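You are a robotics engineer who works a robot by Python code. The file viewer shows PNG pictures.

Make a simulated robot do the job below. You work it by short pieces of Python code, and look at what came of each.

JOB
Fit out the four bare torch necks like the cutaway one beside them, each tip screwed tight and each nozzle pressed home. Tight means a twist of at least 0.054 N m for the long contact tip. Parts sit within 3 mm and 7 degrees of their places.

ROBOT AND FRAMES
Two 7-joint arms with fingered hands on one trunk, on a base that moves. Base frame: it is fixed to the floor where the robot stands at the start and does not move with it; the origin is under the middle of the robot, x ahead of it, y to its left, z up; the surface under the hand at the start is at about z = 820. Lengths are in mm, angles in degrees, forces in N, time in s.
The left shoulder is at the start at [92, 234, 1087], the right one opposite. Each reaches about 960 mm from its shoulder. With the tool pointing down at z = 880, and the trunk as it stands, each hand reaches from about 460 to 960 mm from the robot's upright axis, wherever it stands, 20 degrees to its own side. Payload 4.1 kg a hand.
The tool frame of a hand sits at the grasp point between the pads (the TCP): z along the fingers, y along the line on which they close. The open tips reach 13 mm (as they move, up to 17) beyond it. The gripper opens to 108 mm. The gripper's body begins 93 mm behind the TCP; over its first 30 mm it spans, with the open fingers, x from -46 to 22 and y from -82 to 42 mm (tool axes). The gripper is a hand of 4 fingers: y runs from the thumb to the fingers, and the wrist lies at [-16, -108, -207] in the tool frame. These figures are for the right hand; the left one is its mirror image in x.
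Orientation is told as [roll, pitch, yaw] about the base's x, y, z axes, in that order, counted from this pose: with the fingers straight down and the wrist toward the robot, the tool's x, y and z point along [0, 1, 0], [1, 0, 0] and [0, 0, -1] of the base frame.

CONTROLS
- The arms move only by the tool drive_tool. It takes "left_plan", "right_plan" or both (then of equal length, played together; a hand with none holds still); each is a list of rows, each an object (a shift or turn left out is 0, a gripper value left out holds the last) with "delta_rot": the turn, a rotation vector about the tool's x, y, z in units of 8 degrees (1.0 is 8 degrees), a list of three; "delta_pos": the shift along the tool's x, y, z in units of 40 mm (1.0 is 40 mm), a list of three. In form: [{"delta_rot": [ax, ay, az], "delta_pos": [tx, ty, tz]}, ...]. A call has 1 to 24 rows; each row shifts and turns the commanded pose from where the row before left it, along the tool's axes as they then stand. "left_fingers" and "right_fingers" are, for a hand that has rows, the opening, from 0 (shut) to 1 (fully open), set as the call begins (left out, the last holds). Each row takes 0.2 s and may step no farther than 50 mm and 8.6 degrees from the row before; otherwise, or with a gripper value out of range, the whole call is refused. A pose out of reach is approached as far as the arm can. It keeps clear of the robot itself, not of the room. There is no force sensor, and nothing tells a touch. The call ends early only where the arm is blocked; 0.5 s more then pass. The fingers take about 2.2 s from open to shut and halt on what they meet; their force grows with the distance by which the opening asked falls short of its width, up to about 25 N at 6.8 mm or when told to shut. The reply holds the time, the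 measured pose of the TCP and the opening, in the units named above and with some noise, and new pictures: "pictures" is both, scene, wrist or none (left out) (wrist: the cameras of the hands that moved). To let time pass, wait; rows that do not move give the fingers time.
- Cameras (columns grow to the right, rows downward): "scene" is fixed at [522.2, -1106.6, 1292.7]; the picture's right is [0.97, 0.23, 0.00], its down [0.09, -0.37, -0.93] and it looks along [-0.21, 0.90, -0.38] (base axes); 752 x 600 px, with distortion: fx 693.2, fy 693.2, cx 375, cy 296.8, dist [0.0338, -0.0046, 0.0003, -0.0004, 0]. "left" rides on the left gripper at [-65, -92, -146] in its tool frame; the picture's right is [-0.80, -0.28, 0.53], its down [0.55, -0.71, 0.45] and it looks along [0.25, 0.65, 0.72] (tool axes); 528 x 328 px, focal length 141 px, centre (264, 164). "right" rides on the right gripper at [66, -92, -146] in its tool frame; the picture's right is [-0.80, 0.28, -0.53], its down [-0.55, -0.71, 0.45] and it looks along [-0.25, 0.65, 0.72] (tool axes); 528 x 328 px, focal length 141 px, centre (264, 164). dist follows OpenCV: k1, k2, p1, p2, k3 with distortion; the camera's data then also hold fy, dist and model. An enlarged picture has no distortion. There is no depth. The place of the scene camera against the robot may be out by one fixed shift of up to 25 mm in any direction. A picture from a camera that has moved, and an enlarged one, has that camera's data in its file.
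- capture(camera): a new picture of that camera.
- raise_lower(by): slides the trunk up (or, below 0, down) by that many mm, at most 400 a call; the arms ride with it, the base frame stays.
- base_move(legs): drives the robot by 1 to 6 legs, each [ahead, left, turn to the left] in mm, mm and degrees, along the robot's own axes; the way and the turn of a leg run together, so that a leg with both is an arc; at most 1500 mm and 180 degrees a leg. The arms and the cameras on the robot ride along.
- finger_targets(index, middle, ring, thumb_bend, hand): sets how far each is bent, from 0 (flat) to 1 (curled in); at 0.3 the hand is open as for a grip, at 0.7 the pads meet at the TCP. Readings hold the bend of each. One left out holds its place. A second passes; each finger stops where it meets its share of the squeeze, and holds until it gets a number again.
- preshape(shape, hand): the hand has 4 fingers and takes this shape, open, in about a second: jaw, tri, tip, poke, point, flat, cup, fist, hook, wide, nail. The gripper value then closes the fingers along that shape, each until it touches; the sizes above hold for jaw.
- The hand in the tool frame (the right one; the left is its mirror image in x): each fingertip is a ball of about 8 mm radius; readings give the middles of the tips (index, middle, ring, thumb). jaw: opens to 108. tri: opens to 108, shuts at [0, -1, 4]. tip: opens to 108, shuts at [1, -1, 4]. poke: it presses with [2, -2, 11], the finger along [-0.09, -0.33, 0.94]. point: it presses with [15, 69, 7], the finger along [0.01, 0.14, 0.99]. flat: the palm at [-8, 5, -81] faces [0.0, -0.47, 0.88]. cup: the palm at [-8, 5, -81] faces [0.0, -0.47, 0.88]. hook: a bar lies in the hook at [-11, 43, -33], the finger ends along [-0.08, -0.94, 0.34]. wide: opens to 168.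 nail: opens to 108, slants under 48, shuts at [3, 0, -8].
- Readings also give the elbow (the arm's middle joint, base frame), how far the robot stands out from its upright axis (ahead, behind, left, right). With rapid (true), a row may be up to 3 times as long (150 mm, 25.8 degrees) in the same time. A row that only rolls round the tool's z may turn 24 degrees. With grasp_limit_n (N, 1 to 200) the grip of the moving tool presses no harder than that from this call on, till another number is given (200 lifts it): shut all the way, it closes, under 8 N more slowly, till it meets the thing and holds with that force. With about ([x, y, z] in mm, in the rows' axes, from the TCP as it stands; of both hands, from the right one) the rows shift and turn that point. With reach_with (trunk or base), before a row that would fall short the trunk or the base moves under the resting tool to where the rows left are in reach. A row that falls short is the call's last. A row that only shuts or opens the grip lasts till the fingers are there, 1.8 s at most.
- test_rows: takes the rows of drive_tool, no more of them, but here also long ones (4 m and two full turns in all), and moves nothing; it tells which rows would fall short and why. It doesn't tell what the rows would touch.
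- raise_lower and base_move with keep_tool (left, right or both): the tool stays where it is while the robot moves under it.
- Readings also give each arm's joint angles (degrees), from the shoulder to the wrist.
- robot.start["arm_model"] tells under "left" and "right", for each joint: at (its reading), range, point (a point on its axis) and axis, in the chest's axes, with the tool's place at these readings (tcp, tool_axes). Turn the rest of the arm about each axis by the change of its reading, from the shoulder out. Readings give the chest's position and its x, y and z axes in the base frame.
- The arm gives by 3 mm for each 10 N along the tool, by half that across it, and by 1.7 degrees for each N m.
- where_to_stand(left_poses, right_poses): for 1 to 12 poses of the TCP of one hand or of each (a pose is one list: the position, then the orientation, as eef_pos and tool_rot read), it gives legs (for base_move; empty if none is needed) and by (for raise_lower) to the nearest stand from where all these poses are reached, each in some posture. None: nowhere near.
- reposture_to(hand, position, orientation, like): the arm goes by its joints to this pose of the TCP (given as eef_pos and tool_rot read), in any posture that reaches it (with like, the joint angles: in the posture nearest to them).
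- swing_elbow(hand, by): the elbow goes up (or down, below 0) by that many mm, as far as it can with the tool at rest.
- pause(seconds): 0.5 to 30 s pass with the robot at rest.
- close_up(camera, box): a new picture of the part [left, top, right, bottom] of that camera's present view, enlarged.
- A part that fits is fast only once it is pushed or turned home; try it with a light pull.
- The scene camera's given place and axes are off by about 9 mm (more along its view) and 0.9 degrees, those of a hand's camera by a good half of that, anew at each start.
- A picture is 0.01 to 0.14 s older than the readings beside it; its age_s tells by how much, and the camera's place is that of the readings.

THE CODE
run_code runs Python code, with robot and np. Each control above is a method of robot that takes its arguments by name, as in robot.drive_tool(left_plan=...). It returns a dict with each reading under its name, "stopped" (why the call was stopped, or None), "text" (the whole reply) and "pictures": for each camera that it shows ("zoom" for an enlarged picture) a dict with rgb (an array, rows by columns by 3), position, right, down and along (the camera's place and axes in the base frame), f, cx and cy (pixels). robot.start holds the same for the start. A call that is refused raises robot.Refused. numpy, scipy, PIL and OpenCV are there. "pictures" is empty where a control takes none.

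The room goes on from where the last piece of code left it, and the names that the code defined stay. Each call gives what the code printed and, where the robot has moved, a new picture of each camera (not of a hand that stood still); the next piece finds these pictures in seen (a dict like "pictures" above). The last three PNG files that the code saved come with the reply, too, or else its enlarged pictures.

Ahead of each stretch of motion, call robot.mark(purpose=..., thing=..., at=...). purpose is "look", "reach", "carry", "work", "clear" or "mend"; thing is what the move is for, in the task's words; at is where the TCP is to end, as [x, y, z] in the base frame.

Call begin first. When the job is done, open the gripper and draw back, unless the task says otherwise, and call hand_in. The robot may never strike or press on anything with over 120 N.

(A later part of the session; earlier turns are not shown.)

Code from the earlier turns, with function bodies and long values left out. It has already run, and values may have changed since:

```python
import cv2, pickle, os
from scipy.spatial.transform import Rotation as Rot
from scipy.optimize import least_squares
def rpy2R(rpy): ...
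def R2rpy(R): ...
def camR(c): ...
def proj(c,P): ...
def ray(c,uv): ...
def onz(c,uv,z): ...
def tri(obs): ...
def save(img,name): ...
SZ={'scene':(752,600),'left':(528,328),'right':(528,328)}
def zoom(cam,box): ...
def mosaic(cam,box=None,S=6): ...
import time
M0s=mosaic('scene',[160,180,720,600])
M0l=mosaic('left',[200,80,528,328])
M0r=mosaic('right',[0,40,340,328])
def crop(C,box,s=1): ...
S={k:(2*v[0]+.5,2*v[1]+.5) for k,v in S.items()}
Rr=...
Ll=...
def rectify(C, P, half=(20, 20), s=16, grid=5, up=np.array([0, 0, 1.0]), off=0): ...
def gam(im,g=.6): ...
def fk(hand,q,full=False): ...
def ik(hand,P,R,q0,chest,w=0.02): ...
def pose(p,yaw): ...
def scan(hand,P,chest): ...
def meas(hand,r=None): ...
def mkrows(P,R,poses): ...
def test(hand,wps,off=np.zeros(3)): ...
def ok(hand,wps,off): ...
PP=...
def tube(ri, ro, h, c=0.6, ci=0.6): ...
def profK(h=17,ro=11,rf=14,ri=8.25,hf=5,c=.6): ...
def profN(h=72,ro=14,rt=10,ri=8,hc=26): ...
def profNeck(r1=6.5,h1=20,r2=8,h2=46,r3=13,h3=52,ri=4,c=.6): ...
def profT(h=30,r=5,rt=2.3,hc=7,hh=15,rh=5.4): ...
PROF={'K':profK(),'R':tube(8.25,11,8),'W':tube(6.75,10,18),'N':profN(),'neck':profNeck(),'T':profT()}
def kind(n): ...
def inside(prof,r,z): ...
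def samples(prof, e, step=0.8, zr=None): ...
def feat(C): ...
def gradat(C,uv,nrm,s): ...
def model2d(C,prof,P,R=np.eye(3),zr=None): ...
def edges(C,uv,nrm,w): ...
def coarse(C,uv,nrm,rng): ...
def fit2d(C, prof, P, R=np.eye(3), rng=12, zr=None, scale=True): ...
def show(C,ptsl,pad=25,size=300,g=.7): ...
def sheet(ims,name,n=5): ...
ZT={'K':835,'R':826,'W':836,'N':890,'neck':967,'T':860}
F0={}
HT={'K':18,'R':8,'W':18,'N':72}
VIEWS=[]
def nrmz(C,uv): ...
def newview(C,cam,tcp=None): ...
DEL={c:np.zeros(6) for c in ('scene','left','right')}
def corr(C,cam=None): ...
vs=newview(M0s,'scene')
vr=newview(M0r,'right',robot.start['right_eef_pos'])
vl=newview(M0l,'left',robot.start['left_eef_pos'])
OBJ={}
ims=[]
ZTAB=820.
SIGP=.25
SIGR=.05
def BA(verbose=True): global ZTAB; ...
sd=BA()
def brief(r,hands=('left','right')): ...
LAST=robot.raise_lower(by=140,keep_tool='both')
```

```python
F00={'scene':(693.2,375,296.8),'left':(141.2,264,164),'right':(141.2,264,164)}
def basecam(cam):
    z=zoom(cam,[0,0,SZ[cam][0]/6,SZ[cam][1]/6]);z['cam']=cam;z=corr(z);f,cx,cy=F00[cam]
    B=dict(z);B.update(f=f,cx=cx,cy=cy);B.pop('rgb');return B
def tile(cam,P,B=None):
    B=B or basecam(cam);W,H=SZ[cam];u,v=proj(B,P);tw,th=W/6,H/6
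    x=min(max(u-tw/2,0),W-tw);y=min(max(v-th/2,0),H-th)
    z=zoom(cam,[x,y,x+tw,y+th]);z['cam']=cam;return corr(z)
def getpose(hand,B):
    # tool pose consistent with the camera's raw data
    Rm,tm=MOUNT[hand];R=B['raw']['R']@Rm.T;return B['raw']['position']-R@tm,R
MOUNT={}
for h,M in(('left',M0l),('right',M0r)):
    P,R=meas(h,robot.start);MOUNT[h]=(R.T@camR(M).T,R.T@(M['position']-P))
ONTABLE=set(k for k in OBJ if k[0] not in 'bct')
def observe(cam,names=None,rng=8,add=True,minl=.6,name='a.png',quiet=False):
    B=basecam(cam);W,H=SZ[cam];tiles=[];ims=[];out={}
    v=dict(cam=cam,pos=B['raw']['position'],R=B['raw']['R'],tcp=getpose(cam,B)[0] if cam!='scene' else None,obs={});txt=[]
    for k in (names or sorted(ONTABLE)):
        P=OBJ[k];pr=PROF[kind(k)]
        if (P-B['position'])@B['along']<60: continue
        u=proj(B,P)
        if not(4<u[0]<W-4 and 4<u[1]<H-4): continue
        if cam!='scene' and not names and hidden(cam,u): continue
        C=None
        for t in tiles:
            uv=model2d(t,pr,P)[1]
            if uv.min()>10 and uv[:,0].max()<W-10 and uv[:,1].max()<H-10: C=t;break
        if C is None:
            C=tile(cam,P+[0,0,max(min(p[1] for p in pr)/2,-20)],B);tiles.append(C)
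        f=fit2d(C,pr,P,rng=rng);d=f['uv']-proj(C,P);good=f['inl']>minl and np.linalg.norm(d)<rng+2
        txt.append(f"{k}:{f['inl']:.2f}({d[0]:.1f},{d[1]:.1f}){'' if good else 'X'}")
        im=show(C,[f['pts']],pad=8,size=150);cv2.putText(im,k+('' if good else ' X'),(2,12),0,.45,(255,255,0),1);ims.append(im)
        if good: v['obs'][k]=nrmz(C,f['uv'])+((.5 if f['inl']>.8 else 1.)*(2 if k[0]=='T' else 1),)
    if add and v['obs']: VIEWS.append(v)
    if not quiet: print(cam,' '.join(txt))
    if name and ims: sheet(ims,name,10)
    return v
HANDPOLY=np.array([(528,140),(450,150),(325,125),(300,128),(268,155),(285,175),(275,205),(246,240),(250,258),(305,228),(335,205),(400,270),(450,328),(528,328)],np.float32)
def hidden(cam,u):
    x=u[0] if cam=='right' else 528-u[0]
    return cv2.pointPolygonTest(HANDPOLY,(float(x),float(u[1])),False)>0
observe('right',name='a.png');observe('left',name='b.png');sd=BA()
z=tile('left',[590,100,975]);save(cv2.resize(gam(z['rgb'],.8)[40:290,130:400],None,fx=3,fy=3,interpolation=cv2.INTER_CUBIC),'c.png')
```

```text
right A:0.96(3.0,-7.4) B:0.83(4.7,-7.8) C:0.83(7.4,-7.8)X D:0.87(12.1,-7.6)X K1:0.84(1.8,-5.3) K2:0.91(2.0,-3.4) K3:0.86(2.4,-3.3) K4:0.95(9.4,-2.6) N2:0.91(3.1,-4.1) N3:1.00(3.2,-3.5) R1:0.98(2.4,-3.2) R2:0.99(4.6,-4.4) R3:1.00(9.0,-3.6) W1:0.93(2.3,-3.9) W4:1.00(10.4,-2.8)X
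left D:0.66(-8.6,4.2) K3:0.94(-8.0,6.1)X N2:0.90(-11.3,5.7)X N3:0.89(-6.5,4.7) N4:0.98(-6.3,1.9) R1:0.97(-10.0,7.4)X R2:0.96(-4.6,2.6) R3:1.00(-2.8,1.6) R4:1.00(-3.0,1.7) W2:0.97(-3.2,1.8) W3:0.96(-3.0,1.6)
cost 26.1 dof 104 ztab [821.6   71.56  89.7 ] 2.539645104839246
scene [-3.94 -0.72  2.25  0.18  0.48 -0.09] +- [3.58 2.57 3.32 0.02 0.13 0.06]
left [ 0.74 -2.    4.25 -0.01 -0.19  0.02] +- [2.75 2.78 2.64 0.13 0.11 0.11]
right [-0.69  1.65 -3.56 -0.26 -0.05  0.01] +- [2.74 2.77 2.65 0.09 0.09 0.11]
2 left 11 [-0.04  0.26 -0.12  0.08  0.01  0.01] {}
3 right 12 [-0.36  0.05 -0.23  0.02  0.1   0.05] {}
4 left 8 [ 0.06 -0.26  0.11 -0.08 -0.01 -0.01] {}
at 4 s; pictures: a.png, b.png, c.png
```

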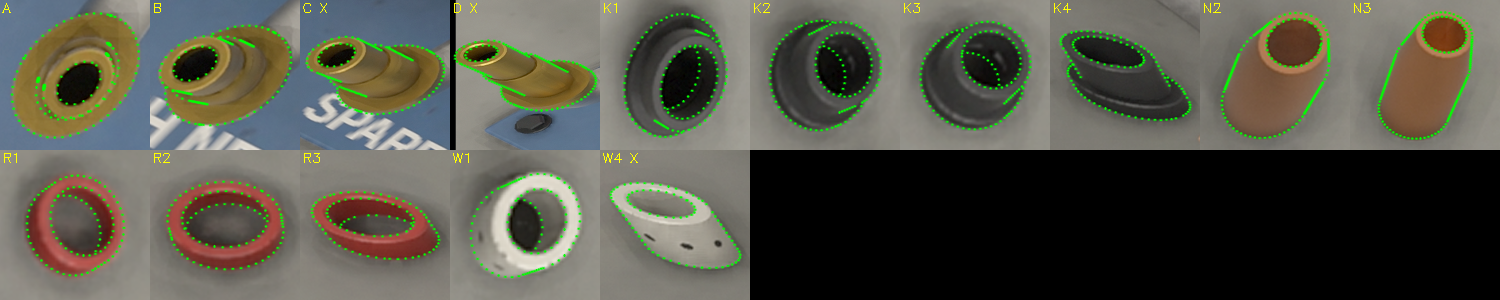

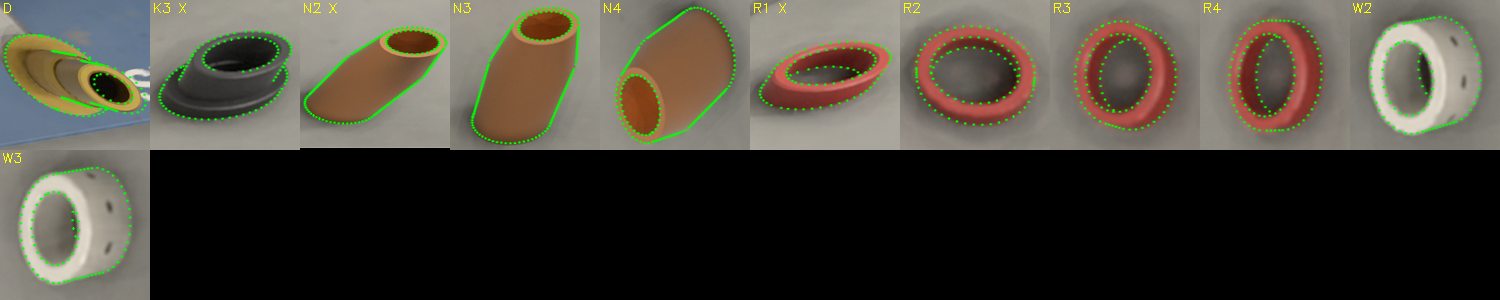

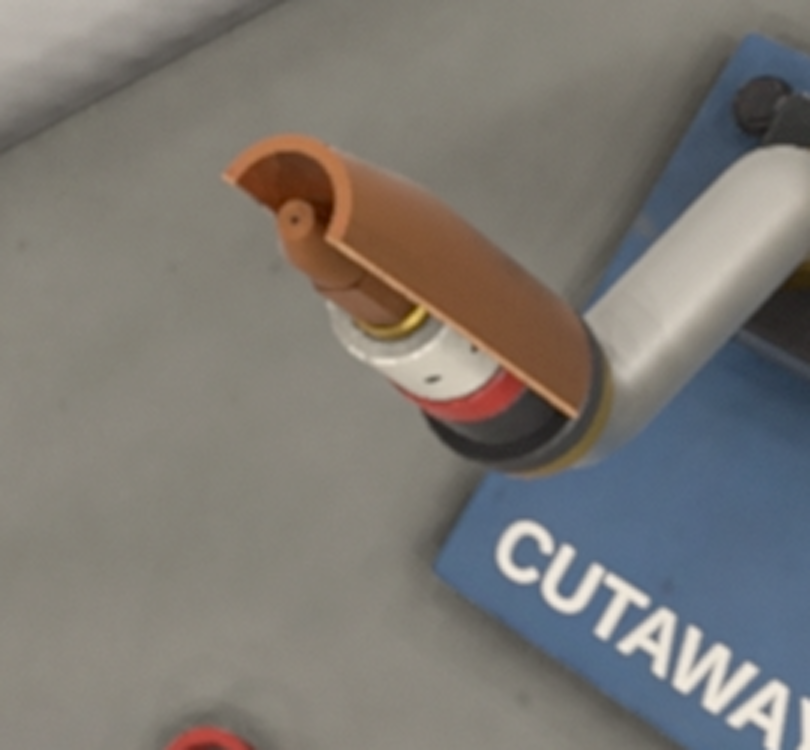

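```python
CMD={h:np.r_[LAST[h+'_eef_pos'],LAST[h+'_tool_rot']].astype(float) for h in('left','right')}
def W6(w):
    w=np.array(w,float);return w if len(w)==6 else np.r_[w[:3],0,0,w[3]]
def plan(start,wps,v=42,rad=40,acc=16,vrot=7.5,N=None):
    # v: mm per row (one value, or one per leg); corners rounded with radius rad
    pts=[W6(start)]+[W6(w) for w in wps];n=len(wps);vs=list(v) if np.iterable(v) else [v]*n;rs=list(rad) if np.iterable(rad) else [rad]*n
    ln=lambda d:max(np.linalg.norm(d[:3]),np.linalg.norm(d[3:])*1.0,1e-6)
    D=[pts[0]];V=[vs[0]];cur=pts[0]
    for i in range(n):
        a,b=pts[i],pts[i+1]
        if i<n-1:
            c=pts[i+2];e=b+(a-b)*min(rs[i]/ln(a-b),.5 if i else 1);f=b+(c-b)*min(rs[i]/ln(c-b),.5 if i<n-2 else 1)
        else: e=f=b
        for t in np.linspace(0,1,60)[1:]: D.append(cur+(e-cur)*t);V.append(vs[i])
        if i<n-1:
            for t in np.linspace(0,1,30)[1:]: D.append((1-t)**2*e+2*t*(1-t)*b+t*t*f);V.append(vs[i]*(1-t)+vs[i+1]*t)
        cur=f
    D=np.array(D);V=np.array(V,float);d=np.diff(D,axis=0)
    ds=np.maximum(np.linalg.norm(d[:,:3],axis=1),np.linalg.norm(d[:,3:],axis=1)*42/vrot)+1e-9
    V[0]=V[-1]=min(2.,V.min())
    for i in range(1,len(V)): V[i]=min(V[i],np.sqrt(V[i-1]**2+2*acc*ds[i-1]))
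    for i in range(len(V)-2,-1,-1): V[i]=min(V[i],np.sqrt(V[i+1]**2+2*acc*ds[i]))
    T=np.r_[0,np.cumsum(2*ds/(V[1:]+V[:-1]))];N=max(N or 0,int(np.ceil(T[-1]-.05)),1)
    ts=np.linspace(0,T[-1],N+1)[1:]
    return np.stack([np.interp(ts,T,D[:,j]) for j in range(6)],1)
def torows(hand,traj,start=None):
    s=CMD[hand] if start is None else start
    return mkrows(s[:3],rpy2R(s[3:]),[(w[:3],rpy2R(w[3:])) for w in traj])
LOG=[]
def run(trajs,grip={},limit=None,verbose=True):
    global LAST
    N=max(len(t) for t in trajs.values());trajs={h:np.vstack([t]+[t[-1:]]*(N-len(t))) for h,t in trajs.items()}
    for i in range(0,N,24):
        kw={h+'_plan':torows(h,t[i:i+24]) for h,t in trajs.items()}
        if i==0:
            kw.update({h+'_fingers':float(g) for h,g in grip.items()})
            if limit: kw['grasp_limit_n']=limit
        LAST=robot.drive_tool(**kw)
        for h,t in trajs.items(): CMD[h]=t[i:i+24][-1].copy()
        LOG.append(({h:CMD[h].copy() for h in CMD},{k:v for k,v in LAST.items() if k not in('pictures','text')}))
        if LAST['stopped'] or 'short' in LAST['text']:
            print('!!!',LAST['text']);raise RuntimeError('stopped')
    if verbose:
        for h in trajs: st(h,N)
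    return LAST
def st(h,N=''):
    m=np.r_[LAST[h+'_eef_pos'],LAST[h+'_tool_rot']]
    print(f"[{h} t={LAST['time_s']} n={N}] at {m} err {m-CMD[h]} w={LAST[h+'_grip_width']} tips={LAST[h+'_fingertips']} elbow={LAST[h+'_elbow']}")
def go(hand,wps,grip=None,limit=None,check=True,verbose=True,**kw):
    t=plan(CMD[hand],wps,**kw)
    if check and np.linalg.norm(t[-1]-CMD[hand])>60:
        tx=robot.test_rows(**{hand+'_plan':torows(hand,t[::-1][::max(1,int(np.ceil(len(t)/24)))][::-1])})['text'].split('\n')[0]
        if not tx.startswith('every'): print(tx);raise RuntimeError('not in reach')
    return run({hand:t},{} if grip is None else {hand:grip},limit,verbose)
def mark(p,thing,at): robot.mark(purpose=p,thing=thing,at=[round(float(x),1) for x in at[:3]])
K=OBJ['K1'];print(K)
mark('reach','black insulator sleeve',K+[0,0,-6])
LAST=robot.preshape(shape='tri',hand='right');st('right')
go('right',[[K[0]+20,K[1]+10,1000,-12],[K[0],K[1],885,-15]],grip=46/108,rad=80)
```

```text
[ 365.57 -503.02  839.61]
[right t=5.0 n=] at [ 472.5 -378.9 1213.5    0.1    0.1    0. ] err [0.  0.  0.4 0.1 0.  0. ] w=105.4 tips=[[10.2, 60.5, 4.1], [-9.3, 61.7, 4.2], [-26.9, -8.1, -58.0], [-6.5, -61.2, 2.3]] elbow=[156.7, -618.2, 1285.5]
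[right t=8.4 n=12] at [ 365.7 -502.8  888.5    0.1    0.2  -14.8] err [0.13 0.22 3.5  0.1  0.2  0.2 ] w=47.1 tips=[[8.9, 30.3, 4.3], [-9.9, 31.6, 3.4], [-27.2, -8.0, -59.3], [-2.7, -30.8, 3.5]] elbow=[18.7, -662.6, 1255.7]
at 8 s; pictures: scene, right
```

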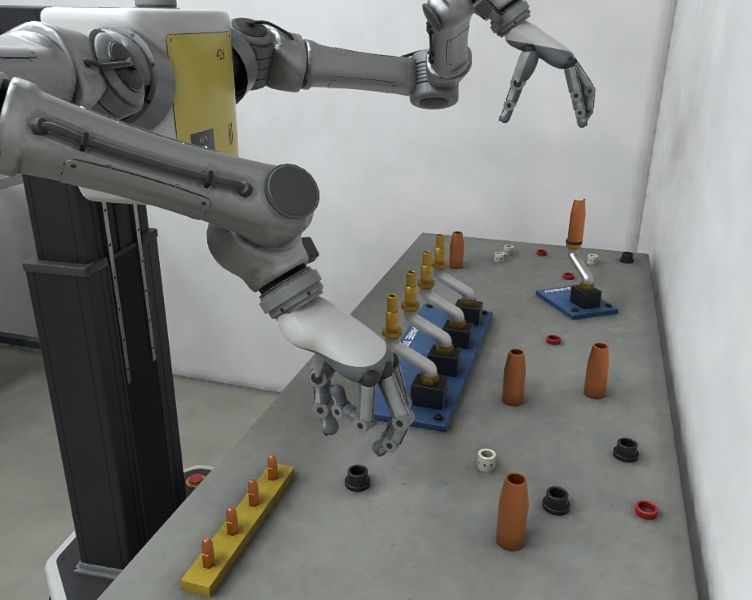

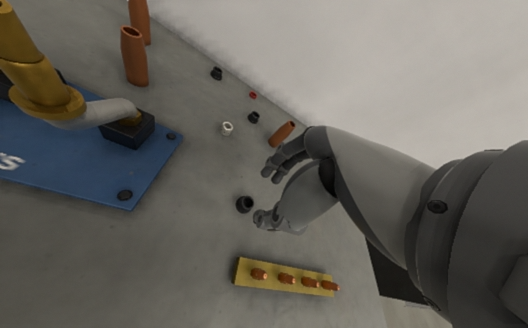

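```python
B=basecam('right');P,R=getpose('right',B);print(P,R2rpy(R))
for v in VIEWS[1:3]: v['sig']=8
import inspect
ONTABLE0=set(ONTABLE)
v=observe('right',['K1','K2','K3','W1','R1','N2','A','T1','T2','T3','T4'],rng=25,name='a.png',minl=.5)
def tipsW(hand,B=None):
    B=B or basecam(hand);P,R=getpose(hand,B);return np.array(LAST[hand+'_fingertips'])@R.T+P
def sph(C,c,r=8):
    d=c-C['position'];d/=np.linalg.norm(d);a=np.cross(d,[0,0,1]);a/=np.linalg.norm(a);b=np.cross(d,a);t=np.linspace(0,2*np.pi,60)
    return proj(C,c+r*(np.cos(t)[:,None]*a+np.sin(t)[:,None]*b))
tw=tipsW('right',B)
z=tile('right',tw[[0,3]].mean(0),B);zs=tile('scene',P)
z=corr(mosaic('right',[230,140,318,240]))
sheet([show(z,[sph(z,t) for t in tw[[0,1,3]]],size=600),show(zs,[sph(zs,t) for t in tw[[0,1,3]]],size=600)],'b.png')
```

```text
[ 366.48 -502.34  887.96] [  0.15   0.34 -15.  ]
right K1:0.93(-3.8,9.2) K2:0.97(-3.2,6.5) K3:0.96(-3.1,7.3) W1:1.00(-3.4,7.9) R1:0.98(-3.0,5.7) N2:0.70(-3.8,12.4) T1:0.62(-12.0,8.7) T2:0.54(-10.9,9.8) T3:0.54(-11.5,11.0) T4:0.59(-13.7,11.7)
at 8 s; pictures: a.png, b.png
```

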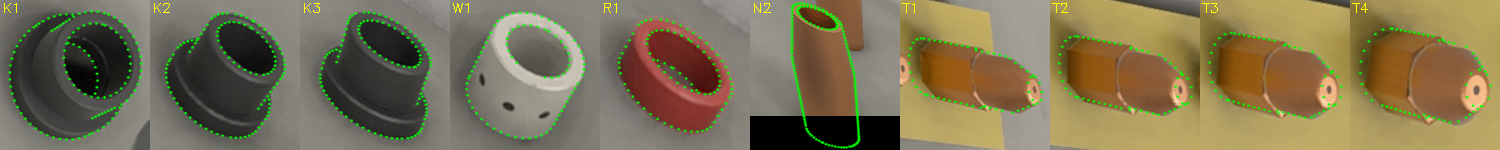

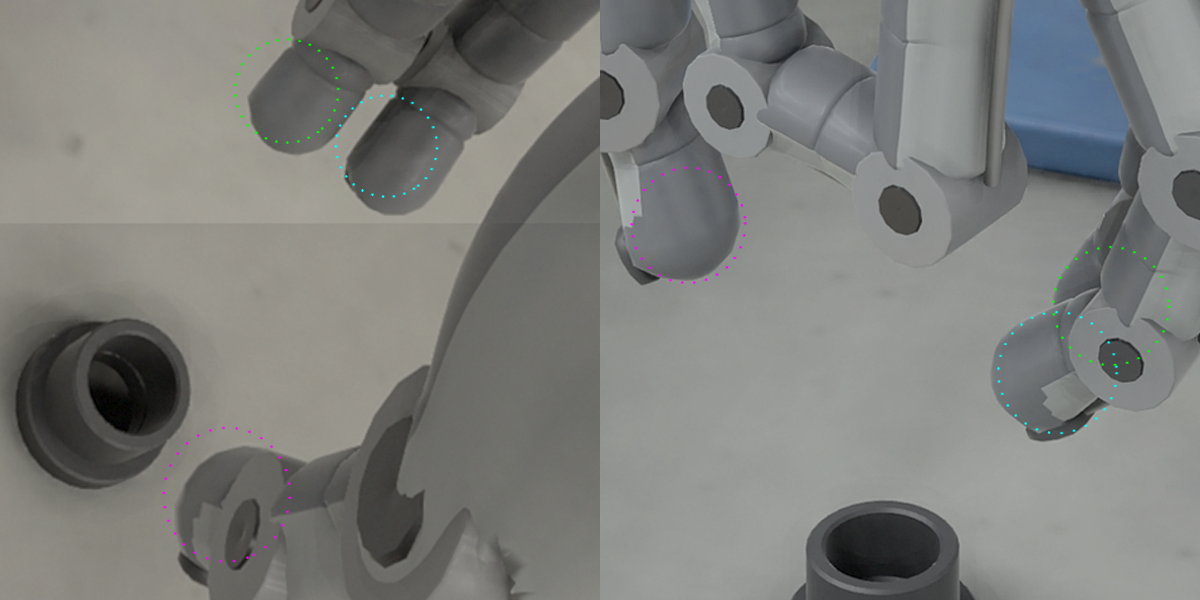

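```python
def unshow(C,ptsl,pad,size,p):
    al=np.vstack(ptsl);c=(al.min(0)+al.max(0))/2;h=(al.max(0)-al.min(0)).max()/2+pad;s=size/(2*h);return (np.array(p)-size/2)/s+c
FT=[]  # (hand, view, cam, tip in tool frame, normalised obs, sigma px)
tl=np.array(LAST['right_fingertips'])
for i,p in((0,(296,107)),(1,(391,168)),(3,(236,507))): FT.append(('right',v,'right',tl[i],nrmz(z,unshow(z,[sph(z,t) for t in tw[[0,1,3]]],25,600,p)),4.))
for i,p in((1,(446,376)),(3,(87,227))): FT.append(('right',v,'scene',tl[i],nrmz(zs,unshow(zs,[sph(zs,t) for t in tw[[0,1,3]]],25,600,p)),5.))
SIGP=.35;SIGR=.1
def BA(verbose=True,last=2):
    global ZTAB
    names=[k for k in OBJ if any(k in v['obs'] for v in VIEWS)];ix={k:i for i,k in enumerate(names)}
    cams=['scene','left','right'];hv=[v for v in VIEWS if v['cam']!='scene'];n0=18+3;n1=n0+3*len(names)
    x0=np.r_[np.concatenate([DEL[c] for c in cams]),ZTAB,HT['N'],90,np.concatenate([OBJ[k] for k in names]),np.concatenate([v.get('eps',np.zeros(6)) for v in hv])]
    for i,v in enumerate(hv): v['i']=i
    sg=np.array([v.get('sig',1) for v in hv])[:,None]*np.r_[[SIGP]*3,[SIGR]*3]
    for v in VIEWS:
        v['_k']=np.array([ix[k] for k in v['obs']],int);v['_o']=np.array(list(v['obs'].values())).reshape(-1,3)
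    def cams_(x):
        d=x[:18].reshape(3,6);DR=Rot.from_rotvec(np.radians(d[:,3:])).as_matrix();e=x[n1:].reshape(-1,6);E=Rot.from_rotvec(np.radians(e[:,3:])).as_matrix();out=[]
        for v in VIEWS:
            j=cams.index(v['cam']);R=v['R']@DR[j];p=v['pos']+v['R']@d[j,:3]
            if j: R=E[v['i']]@R;p=v['tcp']+E[v['i']]@(p-v['tcp'])+e[v['i'],:3]
            v['_c']=(R,p)
        return E,e
    def vres(v,Pn):
        R,p=v['_c'];q=(Pn[v['_k']]-p)@R;return (q[:,:2]/q[:,2:]-v['_o'][:,:2])*(4160 if v['cam']=='scene' else 847)/v['_o'][:,2:]
    def fres(E,e):
        o=[]
        for h,v,cam,t,ob,s in FT:
            Pw=v['tcp']+E[v['i']]@v['R']@MOUNT[h][0].T@t+e[v['i'],:3];R,p=(VIEWS[0] if cam=='scene' else v)['_c'];q=(Pw-p)@R
            o.append((q[:2]/q[2]-ob)*(4160 if cam=='scene' else 847)/s)
        return np.array(o).ravel()
    def fun(x):
        E,e=cams_(x);Pn=x[n0:n1].reshape(-1,3);a=np.concatenate([vres(v,Pn).ravel() for v in VIEWS]+[fres(E,e)])
        r=[np.sign(a)*np.sqrt(2*4*(np.sqrt(1+a*a/4)-1))]
        r.append(x[:18]/np.r_[[18]*3,[.7]*3,[4]*3,[.4]*3,[4]*3,[.4]*3]);r.append((e/sg).ravel())
        c=[(x[18]-820)/5,(x[19]-72)/1,(x[20]-90)/.2]
        for k in names:
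            if k[0] in HT and len(k)==2: c.append((Pn[ix[k],2]-x[18]-(x[19] if k[0]=='N' else HT[k[0]]))/.1)
        nk=[Pn[ix[k]] for k in 'ABCD']
        for a,b in zip(nk,nk[1:]): c+=[(a[2]-b[2])/.05,(np.linalg.norm(a-b)-x[20])/.05]
        c+=list((nk[0]+nk[2]-2*nk[1])[:2]/.1)+list((nk[1]+nk[3]-2*nk[2])[:2]/.1)
        for k in('T1','T2','T3','T4'):
            c.append((Pn[ix[k],2]-x[18]-42)/4);c.append((Pn[ix[k],2]-Pn[ix['T1'],2])/.2)
        return np.concatenate(r+[c])
    s=least_squares(fun,x0,x_scale=1.,max_nfev=20);x=s.x
    for i,c in enumerate(cams): DEL[c]=x[6*i:6*i+6].copy()
    ZTAB=x[18];HT['N']=x[19]
    for k in names: OBJ[k]=x[n0+3*ix[k]:][:3].copy()
    for v in hv: v['eps']=x[n1+6*v['i']:][:6].copy()
    sd=np.sqrt(np.diag(np.linalg.inv(s.jac.T@s.jac)));E,e=cams_(x)
    if verbose:
        print('cost',round(s.cost,1),'dof',len(s.fun)-len(x),'ztab',x[18:21],round(sd[18],2))
        for i,c in enumerate(cams): print(c,DEL[c],'+-',sd[6*i:6*i+6])
        Pn=x[n0:n1].reshape(-1,3)
        for j,v in enumerate(VIEWS):
            rr=np.linalg.norm(vres(v,Pn),axis=1);bad={k:round(float(a),1) for k,a in zip(v['obs'],rr) if a>3}
            if bad or j>=len(VIEWS)-last: print(j,v['cam'],len(rr),v.get('eps'),bad)
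        if verbose>1: print('ft',fres(E,e))
    return {k:sd[n0+3*ix[k]:][:3] for k in names}
sd=BA(2,last=6)
for k in ['K1','K2','K3','A','D','T1','T4']:print(k,OBJ[k],sd[k])
```

```text
cost 17.4 dof 134 ztab [820.52  71.97  90.14] 0.67
scene [-3.52 -1.79 -0.7   0.17  0.52 -0.06] +- [2.   0.71 1.33 0.02 0.15 0.06]
left [-4.68 -1.38  4.99  0.03 -0.12  0.03] +- [1.25 1.37 1.12 0.18 0.15 0.15]
right [-2.   -1.55 -5.48 -0.3  -0.02  0.04] +- [0.61 0.55 0.67 0.11 0.12 0.13]
0 scene 34 None {}
1 right 21 [ 0.66  0.26  0.48 -0.04 -0.21 -0.06] {}
2 left 11 [ 0.43  0.76 -0.33  0.17 -0.03  0.03] {}
3 right 12 [-0.3   0.06 -0.13  0.03  0.09  0.05] {}
4 left 8 [ 0.04  0.02  0.   -0.    0.    0.  ] {}
5 right 10 [ 0.25 -0.09  0.12 -0.05 -0.06 -0.07] {}
ft [-0.3   0.34  0.27 -0.77  0.2   0.72  0.93 -0.26 -0.39  0.16]
K1 [ 365.87 -500.99  838.53] [0.56 0.59 0.66]
K2 [ 575.5  -490.81  838.51] [0.63 0.78 0.67]
K3 [ 655.96 -379.09  838.5 ] [0.74 0.93 0.67]
A [ 366.73 -322.69  972.13] [0.62 0.61 0.64]
D [390.62 -53.33 972.16] [1.23 0.75 0.64]
T1 [ 266.17 -657.27  861.73] [0.84 0.81 0.68]
T4 [ 278.14 -525.35  861.72] [0.63 0.73 0.69]
at 8 s; pictures: none, as the robot has not moved
```

```python
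def viewpose(hand,v):
    E=Rot.from_rotvec(np.radians(v['eps'][3:])).as_matrix();R=E@v['R']@MOUNT[hand][0].T;return np.r_[v['tcp']+v['eps'][:3],R2rpy(R)]
print(viewpose('right',v),CMD['right'])
CMD['right']=np.array([366.3,-502.6,888.2,.1,.25,-14.95])
def tcp_for(Pobj,off,yaw):  # object point at tool offset off
    return np.r_[np.array(Pobj)-rpy2R([0,0,yaw])@np.array(off,float),yaw]
g=tcp_for(OBJ['K1'],[-.6,1.3,-1.8],-15);print(g)
mark('reach','black insulator sleeve',g)
go('right',[g+[0,0,20,0],g],v=[25,12],rad=10)
def both(hand,off=(0,0,8),names='a.png',size=500,half=28,extra=None):
    B=basecam(hand);P,R=getpose(hand,B);c=P+R@np.array(off,float);ims=[];Cs=[]
    for cam in(hand,'scene'):
        C=tile(cam,c,B if cam==hand else None);Cs.append(C);u=proj(C,c);h=half*C['f']/((c-C['position'])@C['along']);s=size/2/h
        ims.append(gam(cv2.warpAffine(C['rgb'],np.array([[s,0,size/2-s*u[0]],[0,s,size/2-s*u[1]]]),(size,size),flags=cv2.INTER_CUBIC),.7))
    sheet(ims,names);return Cs
_=both('right',half=36)
```

```text
[ 366.73 -502.43  888.08    0.12    0.27  -15.07] [ 365.57 -503.02  885.      0.      0.    -15.  ]
[ 364.77 -500.07  836.73  -15.  ]
[right t=9.6 n=4] at [ 364.9 -499.4  835.2    0.1   -0.3  -15. ] err [ 0.13  0.67 -1.53  0.1  -0.3   0.  ] w=47.1 tips=[[8.9, 30.3, 4.3], [-9.9, 31.6, 3.4], [-27.2, -8.0, -59.3], [-2.7, -30.8, 3.5]] elbow=[26.5, -664.4, 1217.6]
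at 10 s; pictures: scene, right, a.png
```

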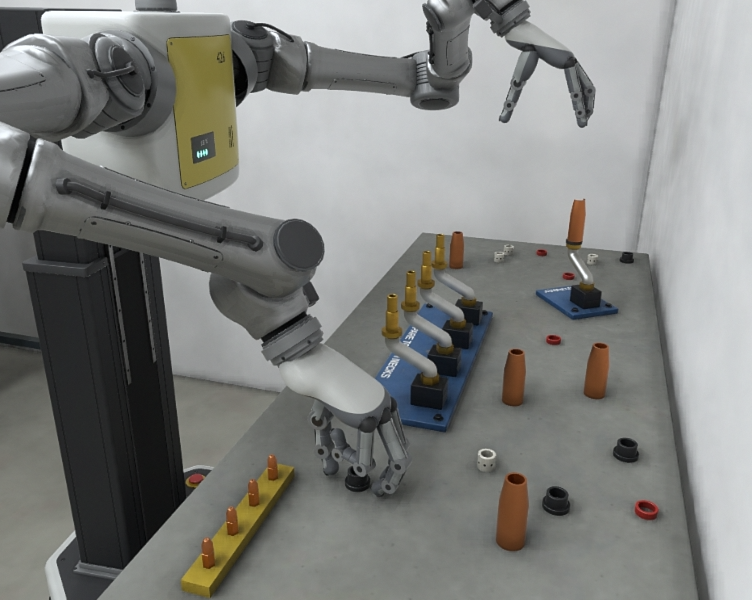

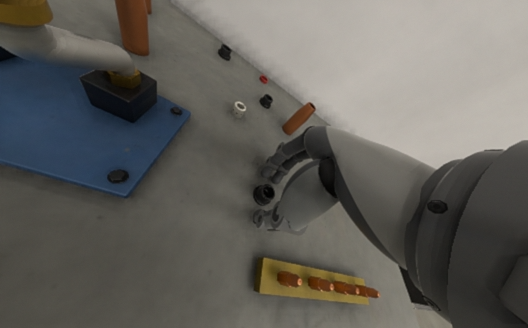

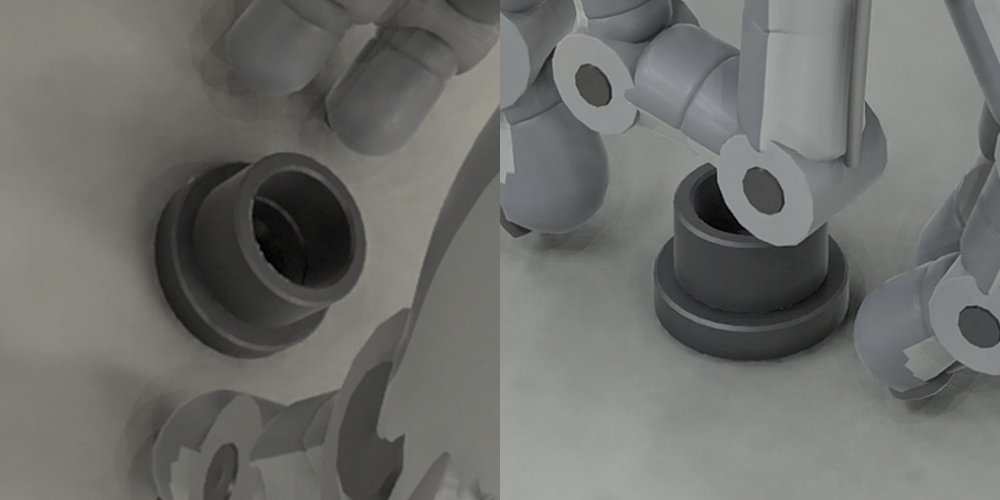

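```python
v=observe('right',['K1','K2','K3','W1','R1','T1','T2','T3','T4'],rng=12,name=None,minl=.5)
t=time.time();sd=BA(last=1);print(time.time()-t)
p=viewpose('right',v);print(p,CMD['right'],'K1 in tool',rpy2R(p[3:]).T@(OBJ['K1']-p[:3]))
```

```text
right K1:0.90(1.3,-1.2) K2:0.94(0.0,-4.2) K3:0.91(-1.9,-5.3) W1:0.99(-0.7,-4.2) R1:0.98(-0.5,-4.4) T1:0.50(4.0,-0.1) T2:0.45(10.1,1.3)X T3:0.48(7.8,1.5)X T4:0.48(3.4,1.1)X
cost 20.8 dof 146 ztab [820.98  71.88  90.05] 0.62
scene [-3.61 -1.97  0.47  0.18  0.53 -0.06] +- [1.91 0.7  1.21 0.02 0.15 0.06]
left [-4.3  -1.57  4.97  0.03 -0.1   0.03] +- [1.22 1.35 1.09 0.18 0.15 0.14]
right [-1.97 -1.59 -5.09 -0.35 -0.04  0.08] +- [0.59 0.52 0.64 0.1  0.11 0.12]
6 right 6 [ 0.06 -0.14 -0.42  0.01  0.05 -0.09] {}
1.016655683517456
[ 365.4  -499.21  835.53    0.02   -0.26  -15.07] [ 364.77 -500.07  836.73    0.      0.    -15.  ] K1 in tool [-1.41  0.86 -3.47]
at 10 s; pictures: 255_zoom.png, 256_zoom.png, 257_zoom.png
```

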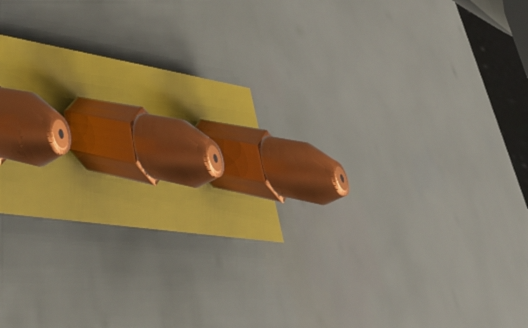

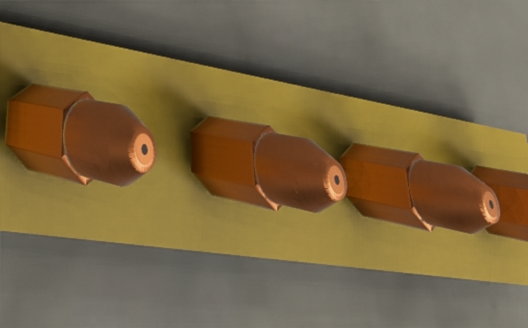

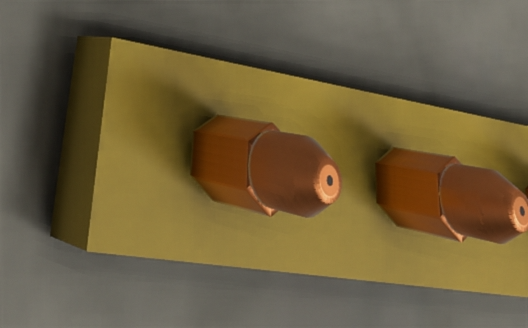

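```python
def tiny(): save(np.zeros((4,4,3)),'n.png')
def shut(hand,limit,d=(0,0,0),n=3):
    w=CMD[hand].copy();w[:3]+=d
    return run({hand:np.array([w]*n)},{hand:0},limit)
shut('right',10,d=(-.5,-.7,1.5),n=4)
Cs=both('right',half=30)
```

```text
[right t=10.9 n=4] at [ 364.4 -500.9  837.4    0.    -0.3  -15. ] err [ 0.13 -0.13 -0.83  0.   -0.3   0.  ] w=23.3 tips=[[9.1, 14.9, 4.2], [-9.4, 17.7, 3.7], [-27.2, -8.0, -59.3], [-0.7, -21.5, 2.5]] elbow=[29.7, -666.3, 1217.7]
at 11 s; pictures: scene, right, a.png
```

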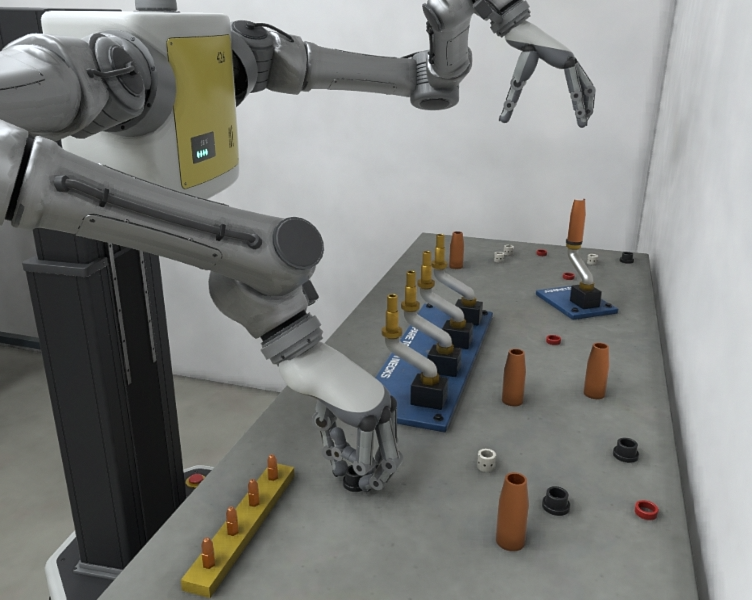

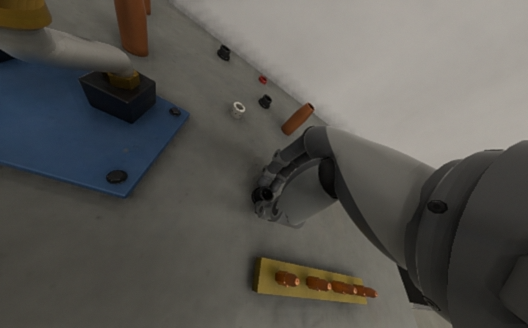

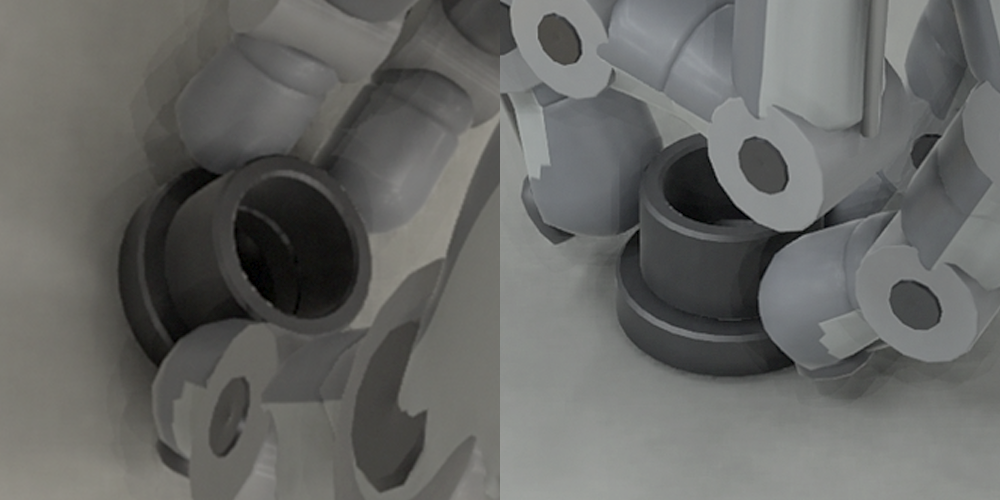

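```python
c=CMD['right'];A=OBJ['A']
h=tcp_for(A+[0,0,8+18],[0,-2,-1.5],10)
mark('carry','black insulator sleeve',h-[0,0,54,0])
go('right',[[c[0],c[1],900,-15],[c[0],c[1]+50,h[2]+25,-5],h+[0,0,22,0],h],rad=[50,70,20,0],v=[35,42,35,15])
Cs=both('right',off=(0,0,15),half=34)
```

```text
[right t=13.7 n=11] at [ 367.3 -322.6  996.8   -0.1    0.    10. ] err [-1.44 -0.16 -0.09 -0.1   0.    0.  ] w=14.0 tips=[[10.2, 11.1, 4.8], [-9.8, 12.6, 2.7], [-27.9, -3.9, -71.0], [-0.4, -18.0, 3.3]] elbow=[98.0, -646.7, 1221.1]
at 14 s; pictures: scene, right, a.png
```

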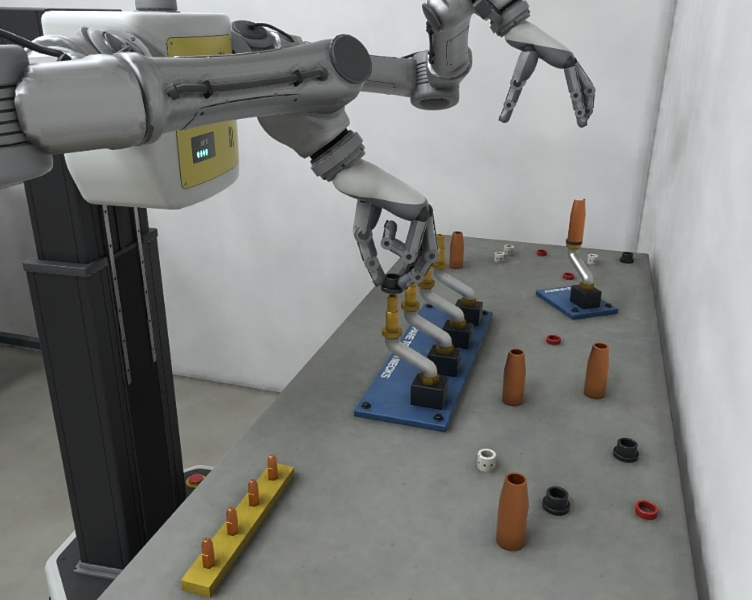

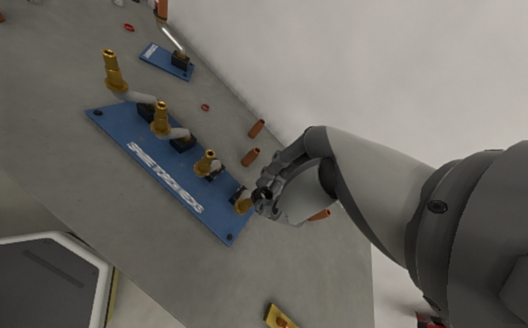

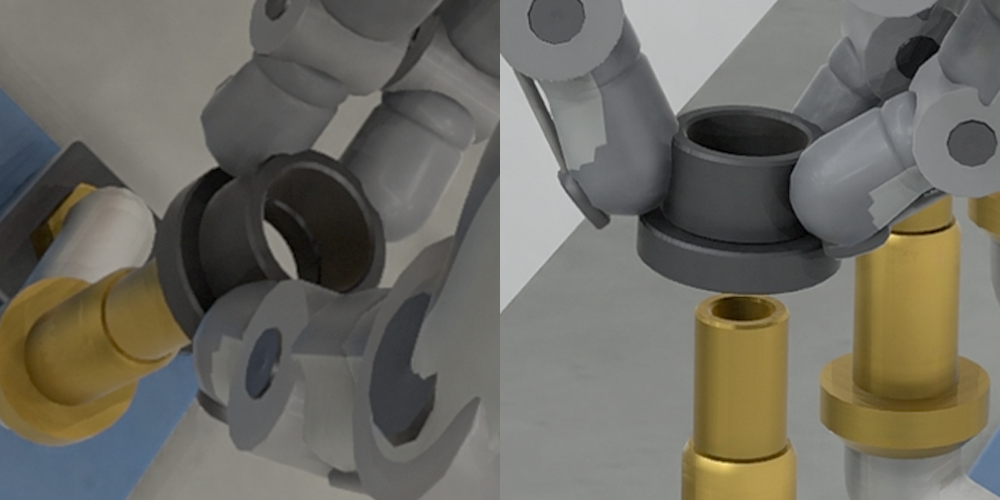

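```python
def withview(C,v):
    C=corr(C);E=Rot.from_rotvec(np.radians(v['eps'][3:])).as_matrix();R=E@camR(C).T
    C.update(position=v['tcp']+E@(C['position']-v['tcp'])+v['eps'][:3],right=R[:,0],down=R[:,1],along=R[:,2]);return C
def tiltR(t): return Rot.from_rotvec(np.radians([t[0],t[1],0])).as_matrix()
def fit3d(Cs,prof,P,tilt=(0,0),zr=None,ws=(8,6,4,3,2.5,2.5),masks=None,prior=(5,10),piv=None):
    x=np.r_[P,tilt].astype(float);x0=x.copy();pr=np.r_[[prior[0]]*3,[prior[1]]*2]
    for w in ws:
        Js=[];ds=[];wts=[];out=[]
        for j,C in enumerate(Cs):
            X,uv,n,_=model2d(C,prof,x[:3],tiltR(x[3:]),zr)
            if masks and masks[j] is not None:
                m=masks[j](X@tiltR(x[3:]).T+x[:3],uv);X,uv,n=X[m],uv[m],n[m]
            d,wt=edges(C,uv,n,w)
            J=np.stack([((proj(C,X@tiltR((x+e)[3:]).T+(x+e)[:3])-uv)*n).sum(1)/.02 for e in np.eye(5)*.02],1)
            Js.append(J);ds.append(d);wts.append(wt);out.append(uv)
        J=np.vstack(Js);d=np.concatenate(ds);wt=np.concatenate(wts);dx=np.zeros(5)
        for it in range(10):
            res=d-J@dx;ww=wt/(1+(res/max(.7,w/4))**2)**1.5*.3
            Hh=J.T@(J*ww[:,None])+np.diag(1/pr**2);dx=np.linalg.solve(Hh,J.T@(ww*d)+(x0-x)/pr**2)
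        x+=dx
    inl=(wt>0)&(abs(res)<1.0);k=np.cumsum([0]+[len(a) for a in ds])
    return dict(P=x[:3],tilt=x[3:],R=tiltR(x[3:]),sd=np.sqrt(np.diag(np.linalg.inv(Hh))),inl=[round(float(inl[a:b].mean()),2) for a,b in zip(k,k[1:])],n=int(inl.sum()),pts=out,good=[o[inl[a:b]] for o,a,b in zip(out,k,k[1:])])
def fitbest(Cs,prof,P,tilt=(0,0),n=14,sp=1.5,stl=4,piv=-8,**kw):
    rs=np.random.RandomState(0);best=None
    for i in range(n):
        t=np.array(tilt)+(i>0)*rs.randn(2)*stl;p=P+(i>0)*rs.randn(3)*sp+(tiltR(tilt)-tiltR(t))@[0,0,piv]
        f=fit3d(Cs,prof,p,t,**kw)
        if best is None or f['n']>best['n']:best=f
    return best
def showfit(Cs,f,name='a.png',size=450,pad=40):
    sheet([show(C,[np.vstack([p,p]),np.repeat(g,2,0)][::-1][::-1],size=size,pad=pad) for C,p,g in zip(Cs,f['pts'],f['good'])],name)
v=observe('right',['A','B','C','D','R2','N2','N3','R3'],rng=14,name='b.png',minl=.4)
sd=BA(last=1);p=viewpose('right',v);print(p)
Cs=[withview(Cs[0],v),corr(Cs[1])]
f=fitbest(Cs,PROF['K'],p[:3]+rpy2R(p[3:])@[-.9,-1.3,-2]);print({k:f[k] for k in('P','tilt','sd','inl')});showfit(Cs,f)
print('bottom',f['P']+f['R']@[0,0,-18]-OBJ['A'],'axis',f['R'][:,2])
```

```text
right A:0.67(-3.6,4.3) B:0.89(-3.9,4.1) C:0.93(-4.5,4.1) D:0.88(-3.8,5.6) R2:1.00(-1.2,2.6) N2:0.90(-1.1,2.2) N3:0.93(-1.3,2.7) R3:0.98(-0.4,4.8)
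cost 25.4 dof 162 ztab [820.83  71.86  90.07] 0.61
scene [-2.28 -1.6   0.62  0.18  0.4  -0.12] +- [1.58 0.66 1.19 0.02 0.12 0.05]
left [-3.98 -0.61  4.22 -0.06 -0.14 -0.05] +- [1.17 1.24 0.98 0.16 0.15 0.13]
right [-1.48 -1.21 -5.01 -0.26 -0.14 -0.01] +- [0.53 0.48 0.62 0.08 0.09 0.1 ]
7 right 8 [ 0.42 -0.11  0.32  0.09 -0.03  0.03] {}
[ 368.3  -322.88  996.42   -0.13   -0.1    10.  ]
{'P': array([ 366.93, -324.24,  998.3 ]), 'tilt': array([-0.12,  2.98]), 'sd': array([0.07, 0.07, 0.04, 0.31, 0.34]), 'inl': [0.55, 0.75]}
bottom [-0.24 -1.23  8.16] axis [0.05 0.   1.  ]
at 14 s; pictures: b.png, a.png
```

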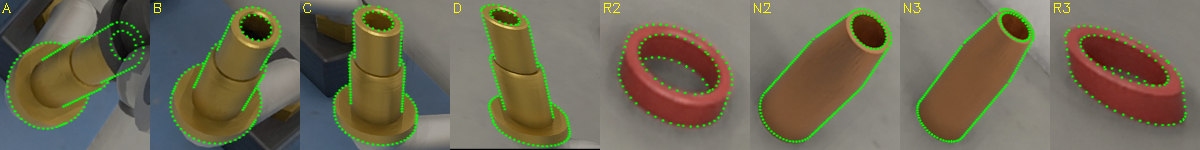

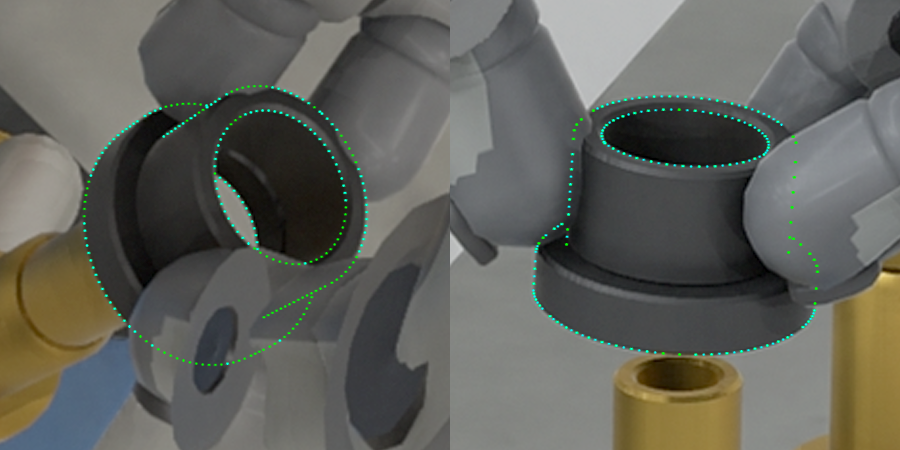

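```python
def aligned(hand,f,p,ref,target):
    # commanded pose that makes the part upright with its local point ref at target; p = true tool pose now
    Rc=f['R'].T;r=f['P']+f['R']@np.array(ref,float);Pn=np.array(target)+Rc@(p[:3]-r)
    return np.r_[CMD[hand][:3]+Pn-p[:3],R2rpy(Rc@rpy2R(CMD[hand][3:]))]
def dz(w,d): return np.array(w)+[0,0,d,0,0,0]
a=aligned('right',f,p,[0,0,-18],OBJ['A']);print(a)
go('right',[dz(a,4),dz(a,-15)],v=[6,12],rad=3)
def measure(hand,kd,guess_off,tilt=(0,0),refs=None,name='a.png',zr=None,n=8,ba=False,minl=.45,center=(0,0,12),**kw):
    B=basecam(hand);P,R=getpose(hand,B)
    v=observe(hand,refs,rng=10,name=None,minl=minl,add=ba,quiet=not ba)
    if ba: BA(False)
    else: pnp(v)
    p=viewpose(hand,v);c=p[:3]+rpy2R(p[3:])@np.array(center,float)
    Cs=[withview(tile(hand,c,B),v),tile('scene',c)]
    f=fitbest(Cs,PROF[kd],p[:3]+rpy2R(p[3:])@np.array(guess_off,float),tilt,n=n,zr=zr,**kw)
    f['off']=rpy2R(p[3:]).T@(f['P']-p[:3]);f['Cs']=Cs;f['p']=p
    if name: showfit(Cs,f,name)
    print('tool',p,'-cmd',p-CMD[hand],'refs',len(v['obs']),'eps',v['eps'],'\n part',f['P'],'tilt',f['tilt'],'in tool',f['off'],'inl',f['inl'],'sd',f['sd'])
    return f,p
def pnp(v):
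    d=DEL[v['cam']];R0_=v['R']@Rot.from_rotvec(np.radians(d[3:])).as_matrix();p0=v['pos']+v['R']@d[:3]
    Pn=np.array([OBJ[k] for k in v['obs']]).reshape(-1,3);o=np.array(list(v['obs'].values())).reshape(-1,3)
    def fun(e):
        E=Rot.from_rotvec(np.radians(e[3:])).as_matrix();q=(Pn-(v['tcp']+E@(p0-v['tcp'])+e[:3]))@(E@R0_)
        return np.r_[((q[:,:2]/q[:,2:]-o[:,:2])*847/o[:,2:]).ravel(),e/np.r_[[SIGP]*3,[SIGR]*3]]
    v['eps']=least_squares(fun,np.zeros(6),loss='soft_l1',f_scale=2).x
off=rpy2R(p[3:]).T@(f['P']-p[:3])
f,p=measure('right','K',off,refs=['B','C','D','R2','N2','N3'],ba=True)
print('bottom',f['P']+f['R']@[0,0,-18]-OBJ['A'])
```

```text
[ 368.14 -321.24  988.83   -0.4    -2.95   10.01]
[right t=15.2 n=5] at [ 366.4 -319.6  971.7   -0.5   -3.    10. ] err [-1.74  1.64 -2.13 -0.1  -0.05 -0.01] w=13.1 tips=[[10.1, 9.4, 5.6], [-9.4, 12.1, 3.8], [-27.9, -3.9, -71.0], [-0.4, -18.0, 3.3]] elbow=[96.8, -649.4, 1206.2]
right B:0.92(1.3,0.5) C:0.88(1.5,0.2) D:0.70(2.8,0.8) R2:1.00(0.8,1.2) N2:0.89(0.8,0.8) N3:0.89(0.1,2.0)
tool [ 368.44 -319.78  972.16   -0.49   -3.04    9.96] -cmd [ 0.3   1.46 -1.68 -0.09 -0.08 -0.05] refs 6 eps [ 0.04  0.16 -0.09  0.01 -0.07  0.06] 
 part [ 366.98 -321.33  973.67] tilt [-0.14 -0.08] in tool [-1.29 -1.63 -1.59] inl [0.58, 0.75] sd [0.07 0.06 0.04 0.3  0.35]
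bottom [  0.72   1.76 -16.49]
at 15 s; pictures: scene, right, a.png
```

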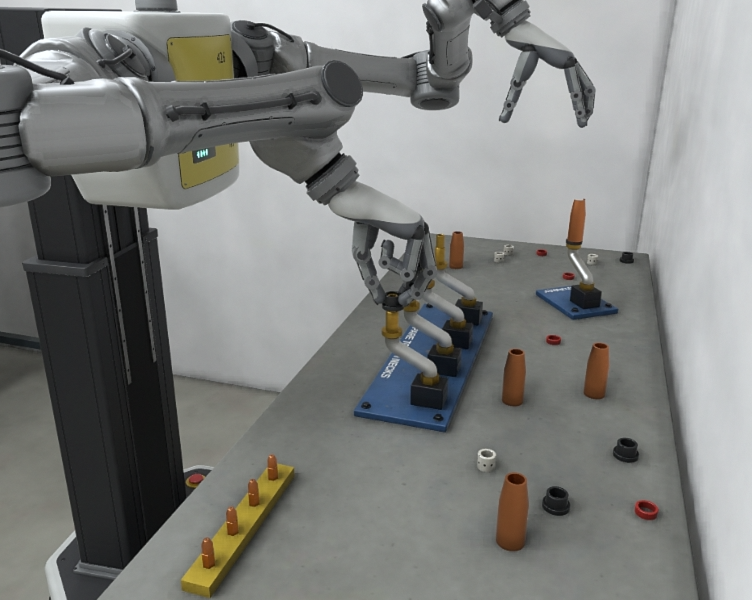

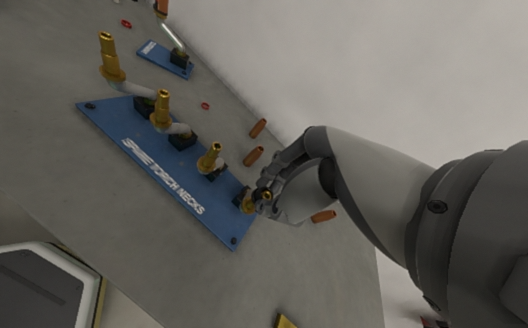

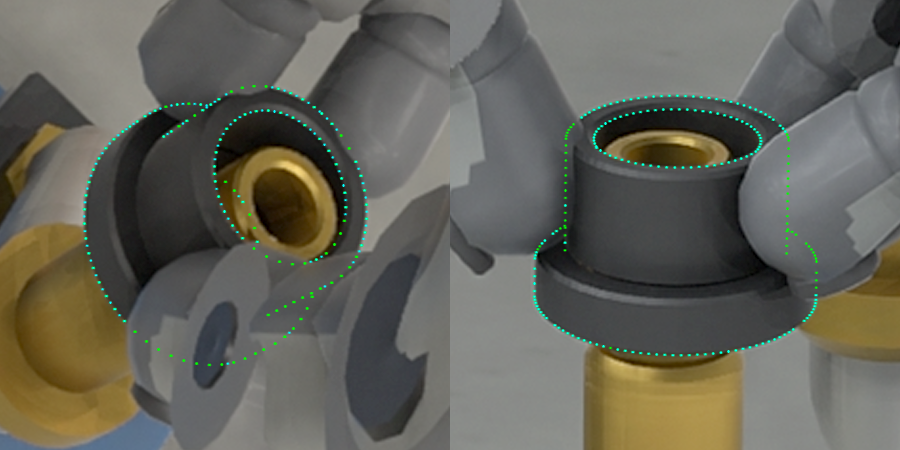

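```python
a=aligned('right',f,p,[0,0,-18],OBJ['A']);print(a)
go('right',[dz(a,-18)],v=4)
def now(hand):
    P,R=getpose(hand,basecam(hand));return np.r_[P,R2rpy(R)]
for i in range(3): print(now('right')-CMD['right'])
f,p=measure('right','K',f['off'],refs=['B','C','D','R2','N2','N3'],name=None,n=2)
print('bottom',f['P']+f['R']@[0,0,-18]-OBJ['A']);print(LAST['chest position'],LAST['chest axes'],LAST['right_joint angles']);tiny()
```

```text
[ 367.44 -323.04  990.32   -0.25   -2.9    10.  ]
[right t=15.9 n=1] at [ 367.2 -321.1  970.9   -0.5   -3.    10. ] err [-0.24  1.94 -1.42 -0.25 -0.1  -0.  ] w=13.1 tips=[[9.6, 10.9, 5.0], [-9.4, 12.1, 3.8], [-27.9, -3.9, -71.0], [-0.4, -18.0, 3.3]] elbow=[95.5, -646.8, 1207.2]
[-0.88  1.35 -1.85 -0.18 -0.06  0.01]
[-0.88  1.35 -1.85 -0.18 -0.06  0.01]
[-0.88  1.35 -1.85 -0.18 -0.06  0.01]
tool [ 367.36 -321.26  970.66   -0.46   -3.03    9.96] -cmd [-0.08  1.78 -1.66 -0.21 -0.13 -0.04] refs 6 eps [ 0.8   0.43  0.19 -0.01 -0.08 -0.06] 
 part [ 366.07 -322.73  972.13] tilt [0.57 0.07] in tool [-1.24 -1.44 -1.54] inl [0.52, 0.69] sd [0.07 0.07 0.04 0.33 0.38]
bottom [ -0.23   0.58 -18.03]
[-110.8, -50.3, 1202.6] [[1.0, 0.0001, -0.0037], [-0.0001, 1.0, 0.0009], [0.0037, -0.0009, 1.0]] [41.0, 84.7, -38.7, 134.1, -122.6, 65.3, -124.3]
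at 16 s; pictures: scene
```

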